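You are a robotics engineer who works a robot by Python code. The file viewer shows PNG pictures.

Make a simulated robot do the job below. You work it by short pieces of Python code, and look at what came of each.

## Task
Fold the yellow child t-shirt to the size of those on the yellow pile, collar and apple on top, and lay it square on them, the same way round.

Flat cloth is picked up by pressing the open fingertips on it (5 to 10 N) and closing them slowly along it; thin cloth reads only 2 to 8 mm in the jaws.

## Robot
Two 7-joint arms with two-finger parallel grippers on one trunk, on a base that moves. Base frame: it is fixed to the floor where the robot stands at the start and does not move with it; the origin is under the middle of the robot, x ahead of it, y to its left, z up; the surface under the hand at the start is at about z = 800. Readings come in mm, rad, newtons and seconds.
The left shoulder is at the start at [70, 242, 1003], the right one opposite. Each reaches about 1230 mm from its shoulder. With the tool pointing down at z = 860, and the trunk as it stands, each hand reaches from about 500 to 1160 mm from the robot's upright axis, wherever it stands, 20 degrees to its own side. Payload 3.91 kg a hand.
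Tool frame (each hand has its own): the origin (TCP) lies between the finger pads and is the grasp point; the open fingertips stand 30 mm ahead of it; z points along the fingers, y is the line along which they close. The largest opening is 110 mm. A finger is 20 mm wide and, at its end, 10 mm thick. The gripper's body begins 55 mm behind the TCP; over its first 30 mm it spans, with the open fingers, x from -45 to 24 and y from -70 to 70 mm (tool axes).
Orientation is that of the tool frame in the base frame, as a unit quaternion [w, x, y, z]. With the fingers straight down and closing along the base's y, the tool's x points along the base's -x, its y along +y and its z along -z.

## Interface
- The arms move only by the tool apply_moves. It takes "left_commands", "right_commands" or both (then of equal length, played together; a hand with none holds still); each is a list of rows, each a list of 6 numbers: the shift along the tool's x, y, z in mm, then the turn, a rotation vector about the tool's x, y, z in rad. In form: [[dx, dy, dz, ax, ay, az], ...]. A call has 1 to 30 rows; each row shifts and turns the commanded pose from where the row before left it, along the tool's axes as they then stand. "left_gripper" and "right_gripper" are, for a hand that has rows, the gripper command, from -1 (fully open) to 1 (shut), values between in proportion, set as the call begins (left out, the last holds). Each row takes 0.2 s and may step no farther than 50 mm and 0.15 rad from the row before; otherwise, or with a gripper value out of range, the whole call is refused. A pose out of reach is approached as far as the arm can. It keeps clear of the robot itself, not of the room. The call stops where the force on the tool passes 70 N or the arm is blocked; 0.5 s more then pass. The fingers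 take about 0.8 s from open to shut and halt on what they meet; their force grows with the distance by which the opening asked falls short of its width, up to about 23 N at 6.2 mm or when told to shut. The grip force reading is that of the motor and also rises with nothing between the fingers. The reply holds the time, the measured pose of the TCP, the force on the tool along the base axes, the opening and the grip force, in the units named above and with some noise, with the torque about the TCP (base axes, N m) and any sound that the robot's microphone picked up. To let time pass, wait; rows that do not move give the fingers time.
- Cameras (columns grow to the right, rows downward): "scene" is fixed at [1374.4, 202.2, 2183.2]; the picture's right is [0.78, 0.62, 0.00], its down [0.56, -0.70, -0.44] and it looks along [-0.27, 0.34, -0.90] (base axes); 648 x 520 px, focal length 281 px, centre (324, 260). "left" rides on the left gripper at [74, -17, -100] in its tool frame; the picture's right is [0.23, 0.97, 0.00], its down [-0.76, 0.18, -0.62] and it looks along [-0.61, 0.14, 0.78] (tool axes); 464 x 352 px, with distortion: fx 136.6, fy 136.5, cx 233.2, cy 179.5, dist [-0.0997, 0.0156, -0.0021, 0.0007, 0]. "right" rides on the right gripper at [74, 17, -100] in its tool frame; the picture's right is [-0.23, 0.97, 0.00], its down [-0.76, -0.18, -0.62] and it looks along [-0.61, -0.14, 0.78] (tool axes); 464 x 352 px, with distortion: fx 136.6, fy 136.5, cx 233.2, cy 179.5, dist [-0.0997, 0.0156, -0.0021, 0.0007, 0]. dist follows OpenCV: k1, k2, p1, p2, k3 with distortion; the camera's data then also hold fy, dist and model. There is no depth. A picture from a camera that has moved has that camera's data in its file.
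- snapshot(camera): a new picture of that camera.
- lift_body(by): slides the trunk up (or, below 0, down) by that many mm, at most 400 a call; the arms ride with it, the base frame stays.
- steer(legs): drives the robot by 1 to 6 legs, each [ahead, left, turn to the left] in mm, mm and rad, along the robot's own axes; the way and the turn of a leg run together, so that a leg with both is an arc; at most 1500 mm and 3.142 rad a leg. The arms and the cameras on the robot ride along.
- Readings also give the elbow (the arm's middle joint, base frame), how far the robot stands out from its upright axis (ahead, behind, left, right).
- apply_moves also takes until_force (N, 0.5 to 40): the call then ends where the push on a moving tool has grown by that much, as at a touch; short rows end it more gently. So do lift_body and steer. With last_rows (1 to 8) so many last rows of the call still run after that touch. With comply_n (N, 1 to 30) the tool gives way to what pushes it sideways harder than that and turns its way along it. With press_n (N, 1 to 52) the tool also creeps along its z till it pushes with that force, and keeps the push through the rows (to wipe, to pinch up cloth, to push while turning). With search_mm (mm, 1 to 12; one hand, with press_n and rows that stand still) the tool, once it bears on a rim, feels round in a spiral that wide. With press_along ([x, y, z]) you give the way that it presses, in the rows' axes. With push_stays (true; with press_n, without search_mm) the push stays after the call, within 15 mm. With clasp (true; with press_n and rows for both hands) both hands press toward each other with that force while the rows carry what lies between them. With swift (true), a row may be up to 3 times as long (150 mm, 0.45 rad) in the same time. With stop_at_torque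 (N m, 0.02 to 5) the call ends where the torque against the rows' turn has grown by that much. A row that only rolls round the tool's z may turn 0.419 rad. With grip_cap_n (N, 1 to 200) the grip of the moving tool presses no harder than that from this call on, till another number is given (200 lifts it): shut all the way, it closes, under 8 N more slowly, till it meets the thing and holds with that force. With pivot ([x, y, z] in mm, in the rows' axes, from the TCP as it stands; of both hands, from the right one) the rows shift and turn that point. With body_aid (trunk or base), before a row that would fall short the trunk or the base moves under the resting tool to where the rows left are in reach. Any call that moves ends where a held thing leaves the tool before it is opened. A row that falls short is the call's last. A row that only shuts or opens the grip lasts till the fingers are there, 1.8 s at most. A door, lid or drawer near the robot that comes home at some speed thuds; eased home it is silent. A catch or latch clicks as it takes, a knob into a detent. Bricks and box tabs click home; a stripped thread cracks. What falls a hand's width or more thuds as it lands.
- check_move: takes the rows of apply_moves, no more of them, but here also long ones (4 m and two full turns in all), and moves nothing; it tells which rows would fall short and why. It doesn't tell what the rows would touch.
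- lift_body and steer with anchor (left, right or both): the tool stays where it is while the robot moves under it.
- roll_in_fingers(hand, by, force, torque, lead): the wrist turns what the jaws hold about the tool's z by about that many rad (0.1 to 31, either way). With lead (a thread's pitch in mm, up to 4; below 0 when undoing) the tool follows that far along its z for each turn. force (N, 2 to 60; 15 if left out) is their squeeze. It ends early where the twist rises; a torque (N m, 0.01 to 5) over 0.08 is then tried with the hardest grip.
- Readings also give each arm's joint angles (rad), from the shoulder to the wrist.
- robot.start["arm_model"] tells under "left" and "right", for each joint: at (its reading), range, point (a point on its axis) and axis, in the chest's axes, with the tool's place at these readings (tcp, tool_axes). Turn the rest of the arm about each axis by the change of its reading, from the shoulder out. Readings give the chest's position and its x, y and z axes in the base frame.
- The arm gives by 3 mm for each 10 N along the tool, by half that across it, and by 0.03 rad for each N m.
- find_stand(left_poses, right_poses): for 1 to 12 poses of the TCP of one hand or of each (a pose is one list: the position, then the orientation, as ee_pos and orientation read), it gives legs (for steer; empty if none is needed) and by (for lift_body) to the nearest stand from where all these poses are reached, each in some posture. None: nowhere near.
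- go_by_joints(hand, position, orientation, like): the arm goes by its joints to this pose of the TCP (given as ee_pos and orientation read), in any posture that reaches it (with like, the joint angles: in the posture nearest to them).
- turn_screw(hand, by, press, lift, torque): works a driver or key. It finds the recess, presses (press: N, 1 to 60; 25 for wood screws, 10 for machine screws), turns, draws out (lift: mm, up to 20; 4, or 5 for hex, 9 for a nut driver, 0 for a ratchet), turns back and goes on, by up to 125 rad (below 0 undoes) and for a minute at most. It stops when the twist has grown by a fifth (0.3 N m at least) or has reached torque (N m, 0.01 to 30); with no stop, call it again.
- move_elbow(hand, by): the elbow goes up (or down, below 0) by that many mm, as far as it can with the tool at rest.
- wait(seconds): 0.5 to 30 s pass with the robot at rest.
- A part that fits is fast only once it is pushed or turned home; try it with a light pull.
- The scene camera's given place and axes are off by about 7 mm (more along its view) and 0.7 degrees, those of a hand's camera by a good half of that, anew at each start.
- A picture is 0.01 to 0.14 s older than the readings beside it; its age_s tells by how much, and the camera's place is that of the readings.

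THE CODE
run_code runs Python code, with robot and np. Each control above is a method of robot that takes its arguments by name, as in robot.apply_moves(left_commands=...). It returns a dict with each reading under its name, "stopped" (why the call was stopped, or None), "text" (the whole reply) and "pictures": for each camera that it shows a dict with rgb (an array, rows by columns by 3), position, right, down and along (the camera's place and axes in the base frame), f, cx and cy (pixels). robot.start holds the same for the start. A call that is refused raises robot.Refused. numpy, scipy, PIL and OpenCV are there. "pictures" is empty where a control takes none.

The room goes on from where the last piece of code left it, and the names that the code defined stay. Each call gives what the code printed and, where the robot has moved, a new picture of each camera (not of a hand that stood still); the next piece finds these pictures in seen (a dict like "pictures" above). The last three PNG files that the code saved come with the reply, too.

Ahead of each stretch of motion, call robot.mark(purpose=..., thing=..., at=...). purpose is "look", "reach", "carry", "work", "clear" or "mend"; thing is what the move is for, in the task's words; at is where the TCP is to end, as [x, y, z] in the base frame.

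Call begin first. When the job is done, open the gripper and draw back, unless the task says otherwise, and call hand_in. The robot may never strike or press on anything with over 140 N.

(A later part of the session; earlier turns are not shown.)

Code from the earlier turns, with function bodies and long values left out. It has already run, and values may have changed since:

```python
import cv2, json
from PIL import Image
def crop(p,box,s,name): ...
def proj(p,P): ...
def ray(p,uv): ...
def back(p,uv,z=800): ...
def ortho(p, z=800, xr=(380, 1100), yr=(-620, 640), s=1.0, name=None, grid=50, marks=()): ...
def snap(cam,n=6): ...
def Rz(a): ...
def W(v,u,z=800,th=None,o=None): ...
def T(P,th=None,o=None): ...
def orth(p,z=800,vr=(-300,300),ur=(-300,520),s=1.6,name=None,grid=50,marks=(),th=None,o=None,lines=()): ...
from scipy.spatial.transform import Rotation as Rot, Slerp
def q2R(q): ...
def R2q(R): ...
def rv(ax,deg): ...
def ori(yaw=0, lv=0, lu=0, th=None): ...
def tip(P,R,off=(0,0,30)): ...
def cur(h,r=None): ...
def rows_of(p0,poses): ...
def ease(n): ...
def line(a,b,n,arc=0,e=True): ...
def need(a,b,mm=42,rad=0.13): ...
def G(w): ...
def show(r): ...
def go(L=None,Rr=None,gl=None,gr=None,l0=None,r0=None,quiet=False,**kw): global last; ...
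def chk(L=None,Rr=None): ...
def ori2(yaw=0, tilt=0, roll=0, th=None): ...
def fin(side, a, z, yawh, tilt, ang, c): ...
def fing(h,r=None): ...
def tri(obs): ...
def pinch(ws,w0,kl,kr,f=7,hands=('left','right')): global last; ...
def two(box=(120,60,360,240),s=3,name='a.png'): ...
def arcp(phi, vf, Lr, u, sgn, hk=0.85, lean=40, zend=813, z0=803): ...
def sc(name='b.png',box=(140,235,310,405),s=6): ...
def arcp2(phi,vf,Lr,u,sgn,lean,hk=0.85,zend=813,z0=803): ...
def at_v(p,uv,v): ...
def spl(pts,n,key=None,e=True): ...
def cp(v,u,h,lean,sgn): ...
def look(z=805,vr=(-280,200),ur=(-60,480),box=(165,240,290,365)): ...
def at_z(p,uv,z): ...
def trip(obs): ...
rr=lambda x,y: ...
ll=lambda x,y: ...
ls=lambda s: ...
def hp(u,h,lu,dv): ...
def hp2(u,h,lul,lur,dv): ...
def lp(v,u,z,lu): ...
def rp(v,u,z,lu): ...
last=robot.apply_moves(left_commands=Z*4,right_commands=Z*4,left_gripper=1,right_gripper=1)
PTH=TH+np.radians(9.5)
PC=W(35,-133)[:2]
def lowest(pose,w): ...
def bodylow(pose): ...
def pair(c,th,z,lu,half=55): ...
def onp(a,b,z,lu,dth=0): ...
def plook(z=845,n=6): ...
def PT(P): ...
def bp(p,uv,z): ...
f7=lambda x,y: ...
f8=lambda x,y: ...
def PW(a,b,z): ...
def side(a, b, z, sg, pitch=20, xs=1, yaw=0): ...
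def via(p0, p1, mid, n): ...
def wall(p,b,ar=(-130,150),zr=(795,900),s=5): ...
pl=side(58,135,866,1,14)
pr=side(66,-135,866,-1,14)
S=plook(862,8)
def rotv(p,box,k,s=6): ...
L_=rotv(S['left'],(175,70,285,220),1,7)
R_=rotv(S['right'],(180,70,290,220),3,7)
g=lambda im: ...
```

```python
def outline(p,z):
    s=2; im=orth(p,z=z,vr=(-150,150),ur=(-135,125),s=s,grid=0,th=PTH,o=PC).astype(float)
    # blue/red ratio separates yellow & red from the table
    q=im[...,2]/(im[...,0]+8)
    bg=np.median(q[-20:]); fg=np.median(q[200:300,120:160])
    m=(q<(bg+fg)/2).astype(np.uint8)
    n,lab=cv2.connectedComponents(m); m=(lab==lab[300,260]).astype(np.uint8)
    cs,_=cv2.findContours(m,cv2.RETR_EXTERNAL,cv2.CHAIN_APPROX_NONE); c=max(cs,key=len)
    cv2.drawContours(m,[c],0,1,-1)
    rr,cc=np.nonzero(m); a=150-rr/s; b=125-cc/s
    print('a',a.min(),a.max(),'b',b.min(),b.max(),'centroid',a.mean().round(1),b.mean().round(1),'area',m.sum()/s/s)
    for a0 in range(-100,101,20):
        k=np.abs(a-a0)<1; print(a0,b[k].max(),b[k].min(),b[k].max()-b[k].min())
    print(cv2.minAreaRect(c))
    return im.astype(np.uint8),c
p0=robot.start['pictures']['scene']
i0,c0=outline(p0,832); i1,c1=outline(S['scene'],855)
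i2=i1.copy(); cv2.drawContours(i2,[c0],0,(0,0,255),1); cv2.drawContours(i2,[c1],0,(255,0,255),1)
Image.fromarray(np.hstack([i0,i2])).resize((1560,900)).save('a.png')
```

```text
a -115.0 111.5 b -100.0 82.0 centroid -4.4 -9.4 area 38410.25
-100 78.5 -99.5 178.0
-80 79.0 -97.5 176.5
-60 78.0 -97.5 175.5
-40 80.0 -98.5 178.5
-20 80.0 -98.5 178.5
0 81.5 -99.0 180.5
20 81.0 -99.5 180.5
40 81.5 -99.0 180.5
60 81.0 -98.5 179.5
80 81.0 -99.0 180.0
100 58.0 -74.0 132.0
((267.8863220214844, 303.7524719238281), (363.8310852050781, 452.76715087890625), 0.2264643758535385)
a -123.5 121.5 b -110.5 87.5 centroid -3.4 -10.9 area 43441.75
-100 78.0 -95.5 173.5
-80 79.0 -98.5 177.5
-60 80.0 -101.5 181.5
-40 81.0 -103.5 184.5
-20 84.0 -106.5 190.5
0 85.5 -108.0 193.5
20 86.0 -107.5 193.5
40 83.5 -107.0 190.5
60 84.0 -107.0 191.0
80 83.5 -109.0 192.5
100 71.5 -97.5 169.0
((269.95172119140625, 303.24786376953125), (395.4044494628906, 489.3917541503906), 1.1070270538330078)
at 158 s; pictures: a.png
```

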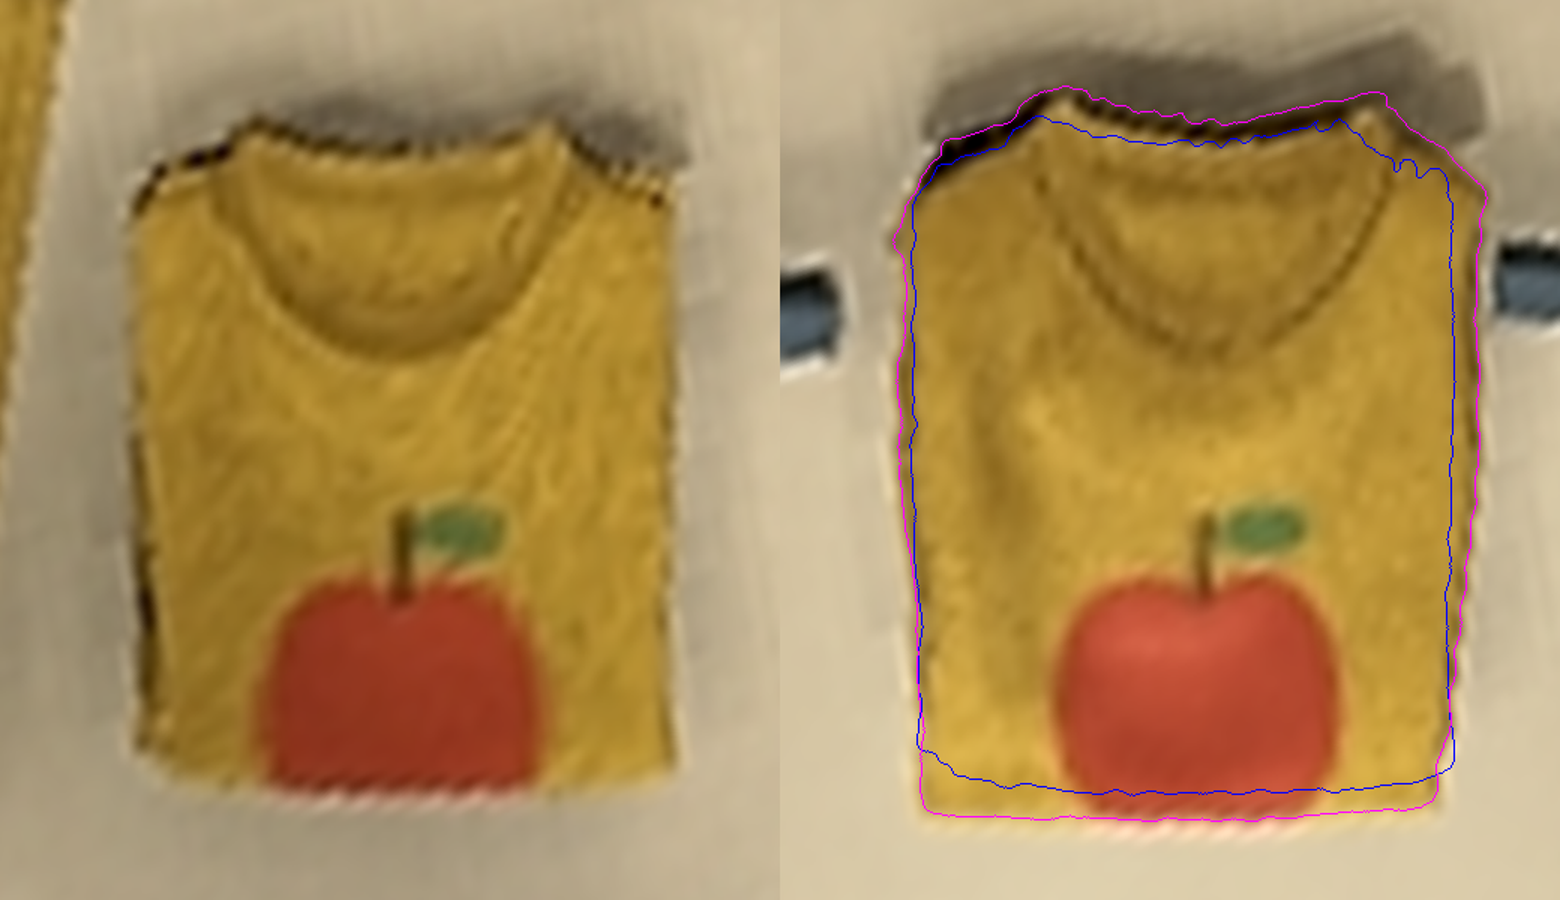

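```python
def bez(p0,p1,c,n):
    sl=Slerp([0,1],Rot.from_matrix([p0[1],p1[1]]))
    return [((1-s)**2*p0[0]+2*s*(1-s)*c+s*s*p1[0], sl(min(s,1)).as_matrix()) for s in ease(n)]
l0=cur('left'); r0=cur('right')
pl=side(-10,215,1000,1,35); pr=side(-50,-190,1010,-1,35)
n=12
LL=bez(l0,pl,PW(45,200,940),n); RR=bez(r0,pr,PW(25,-150,960),n)
for a,b in zip(LL,RR): print(PT(a[0]+a[1]@[0,0,30]),PT(b[0]+b[1]@[0,0,30]))
print(chk(LL,RR)['text'])
```

```text
[ 56. 120. 870.] [  62. -107.  868.]
[ 54. 128. 879.] [  56. -110.  880.]
[ 51. 137. 890.] [  48. -114.  894.]
[ 47. 147. 902.] [  39. -120.  909.]
[ 41. 158. 916.] [  28. -127.  925.]
[ 34. 168. 930.] [  16. -135.  941.]
[ 27. 179. 944.] [   4. -144.  956.]
[ 19. 188. 958.] [  -9. -154.  971.]
[ 11. 197. 971.] [ -21. -165.  983.]
[  3. 204. 983.] [ -32. -174.  995.]
[ -4. 211. 993.] [ -42. -183. 1003.]
[ -10.  215. 1000.] [ -50. -190. 1010.]
every row is in reach
every row is in reach
at 158 s; pictures: scene
```

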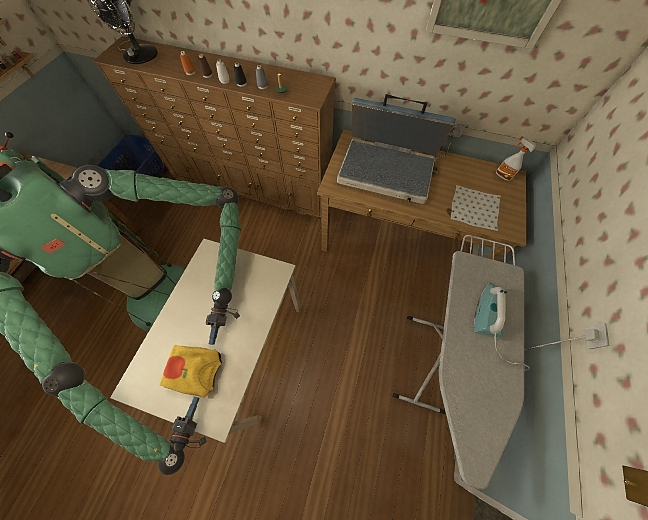

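```python
robot.mark(purpose='clear',thing='yellow child t-shirt',at=[float(x) for x in pl[0]])
go(LL,RR,gl=100,gr=100)
print([l for l in last['text'].split('\n') if 'reach' in l or 'sound' in l])
robot.wait(seconds=2)
S={c:snap(c,8) for c in ['scene','left','right']}
i1,c1=outline(S['scene'],855)
i2=i1.copy(); cv2.drawContours(i2,[c0],0,(0,0,255),1)
Image.fromarray(np.hstack([i0,i2])).resize((1560,900)).save('a.png')
ims=[orth(S[c],z=860,vr=(-150,160),ur=(-135,135),s=2.6,grid=20,th=PTH,o=PC) for c in ('left','right')]
Image.fromarray(np.hstack(ims)).save('b.png')
Image.fromarray(np.hstack([cv2.resize(S[c]['rgb'][0:250,40:400],None,fx=2.4,fy=2.4,interpolation=cv2.INTER_CUBIC) for c in ('left','right')])).save('c.png')
```

```text
t 161.9 stopped None
left tip(v,u,z) [ -10.8   76.3 1001.3] F [0.0, 0.6, 0.9] open 99.8 grip 0.1 q [2.155, 0.785, -2.548, 2.133, -0.51, -0.073, 0.642]
right tip(v,u,z) [  14.6 -326.6 1011.1] F [-0.1, -0.5, -0.2] open 100.2 grip 0.2 q [1.332, 0.714, -1.311, 1.129, -0.827, 1.667, -0.068]
[]
a -123.5 121.5 b -110.0 87.0 centroid -3.4 -10.9 area 43403.75
-100 78.0 -95.5 173.5
-80 79.0 -98.5 177.5
-60 80.0 -101.5 181.5
-40 81.0 -103.5 184.5
-20 84.0 -106.5 190.5
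0 86.0 -108.0 194.0
20 86.0 -107.5 193.5
40 83.5 -106.5 190.0
60 83.5 -107.0 190.5
80 83.5 -108.5 192.0
100 71.5 -98.0 169.5
((269.931396484375, 303.26446533203125), (393.456787109375, 489.3945617675781), 1.1178245544433594)
at 164 s; pictures: scene, right, left, a.png, b.png, c.png
```

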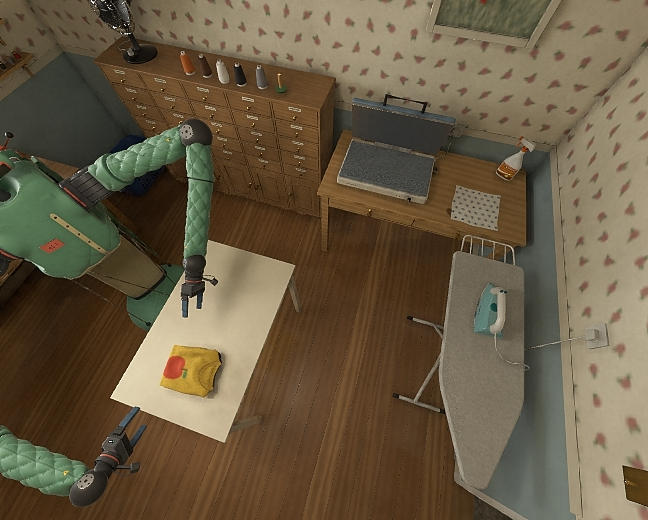

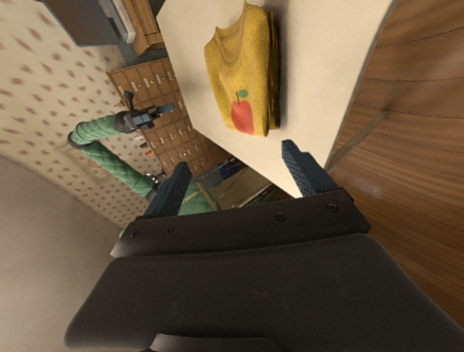

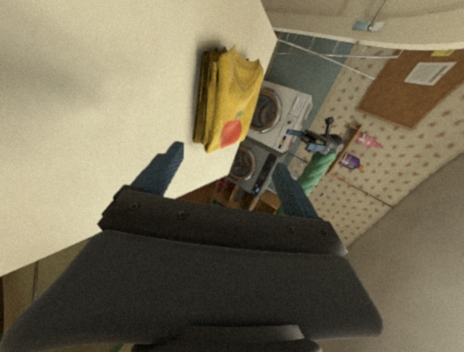

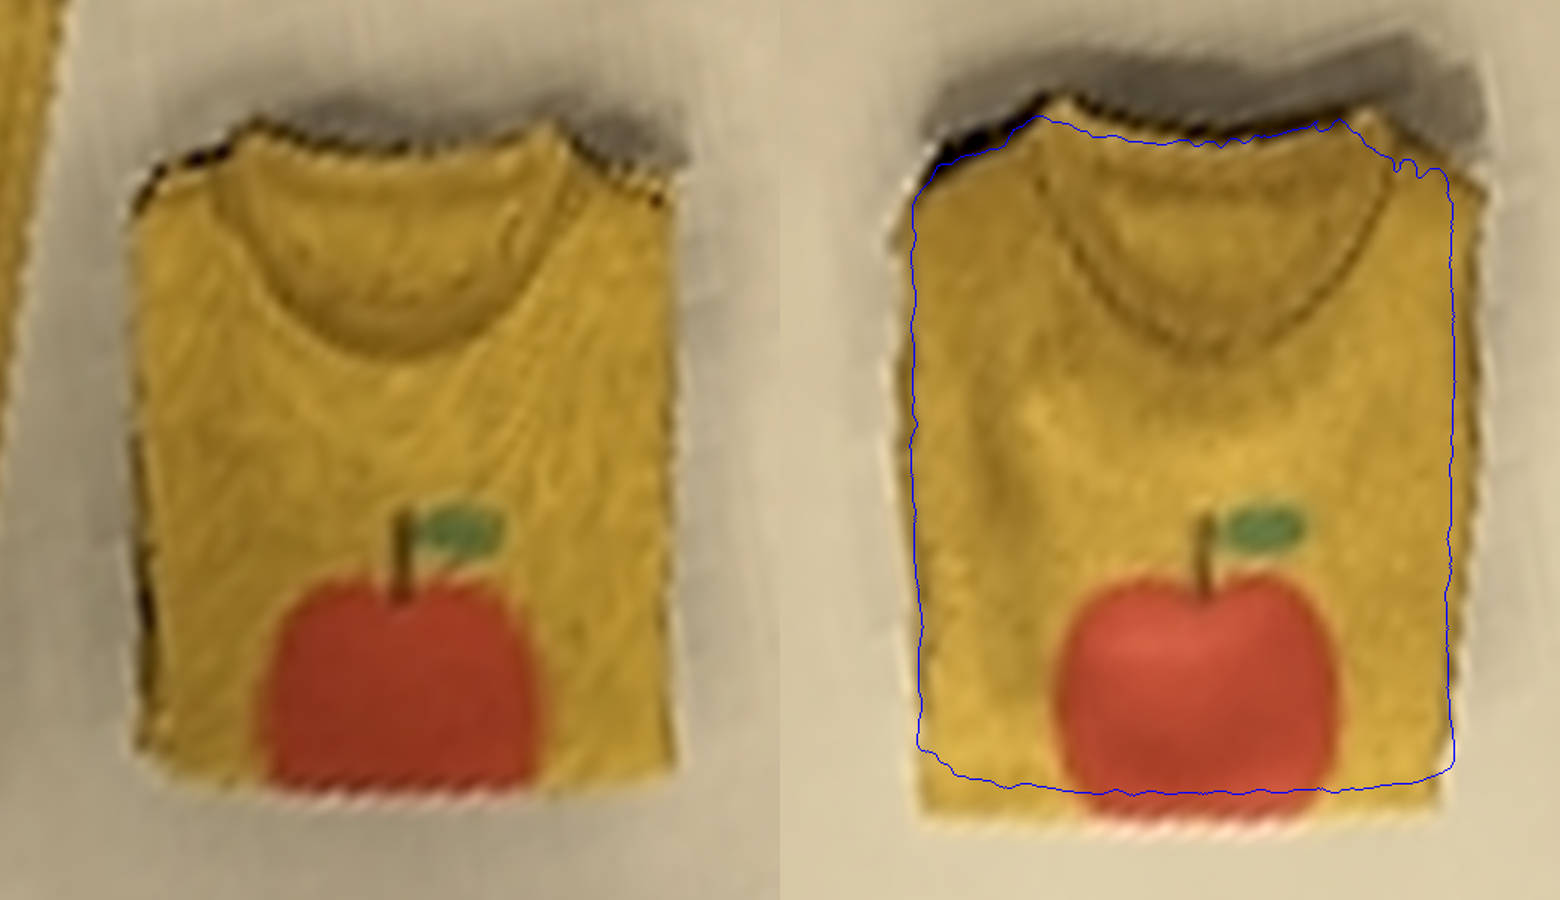

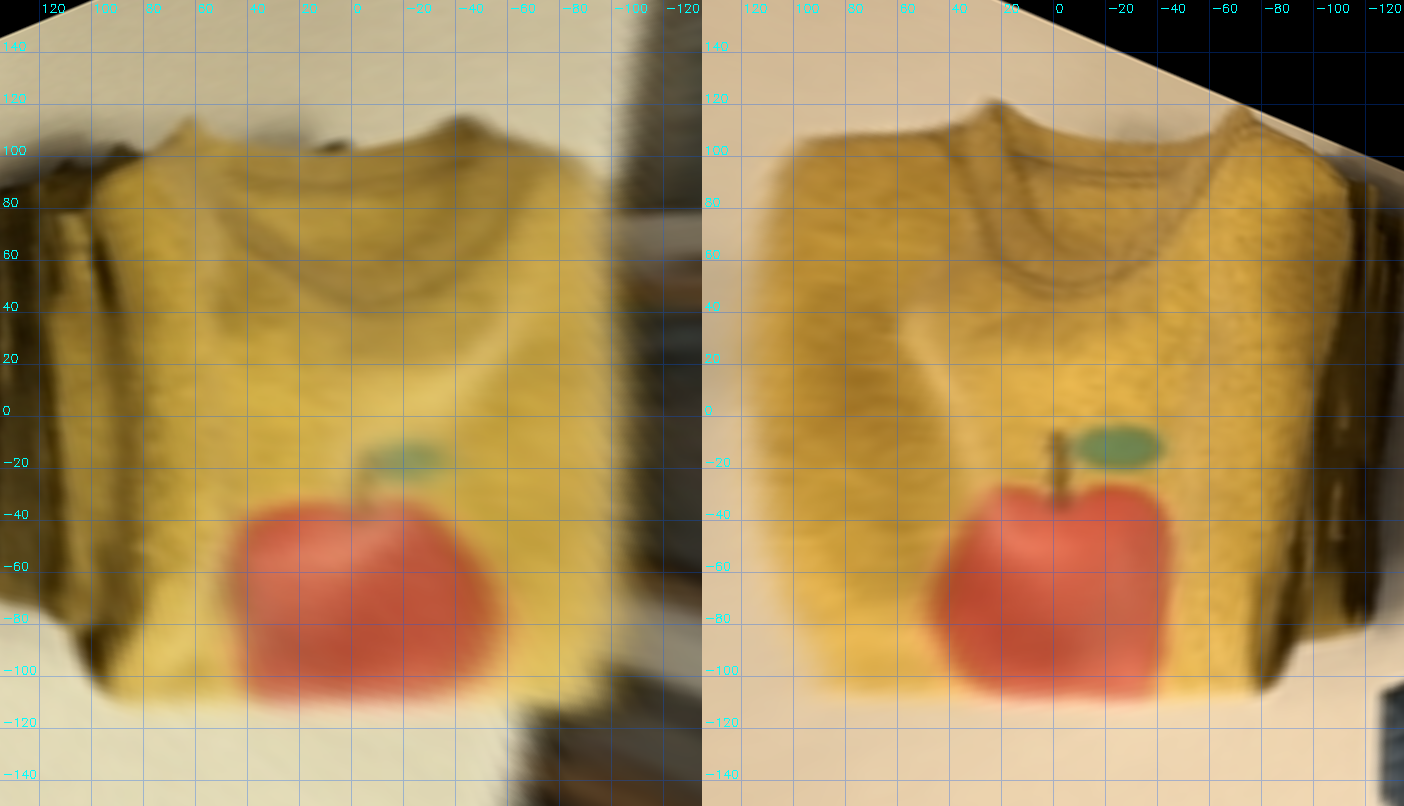

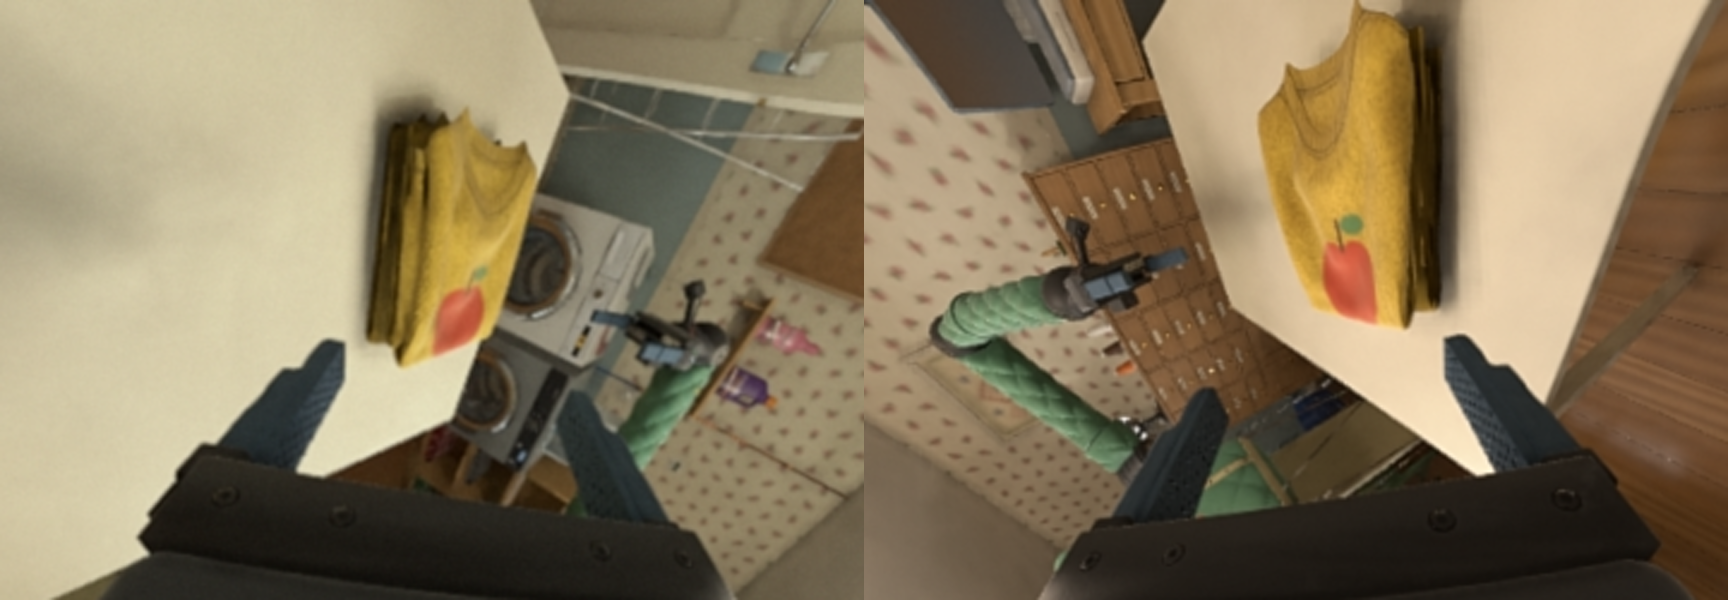

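Request:
hand_in()

```text
Handed in.
```

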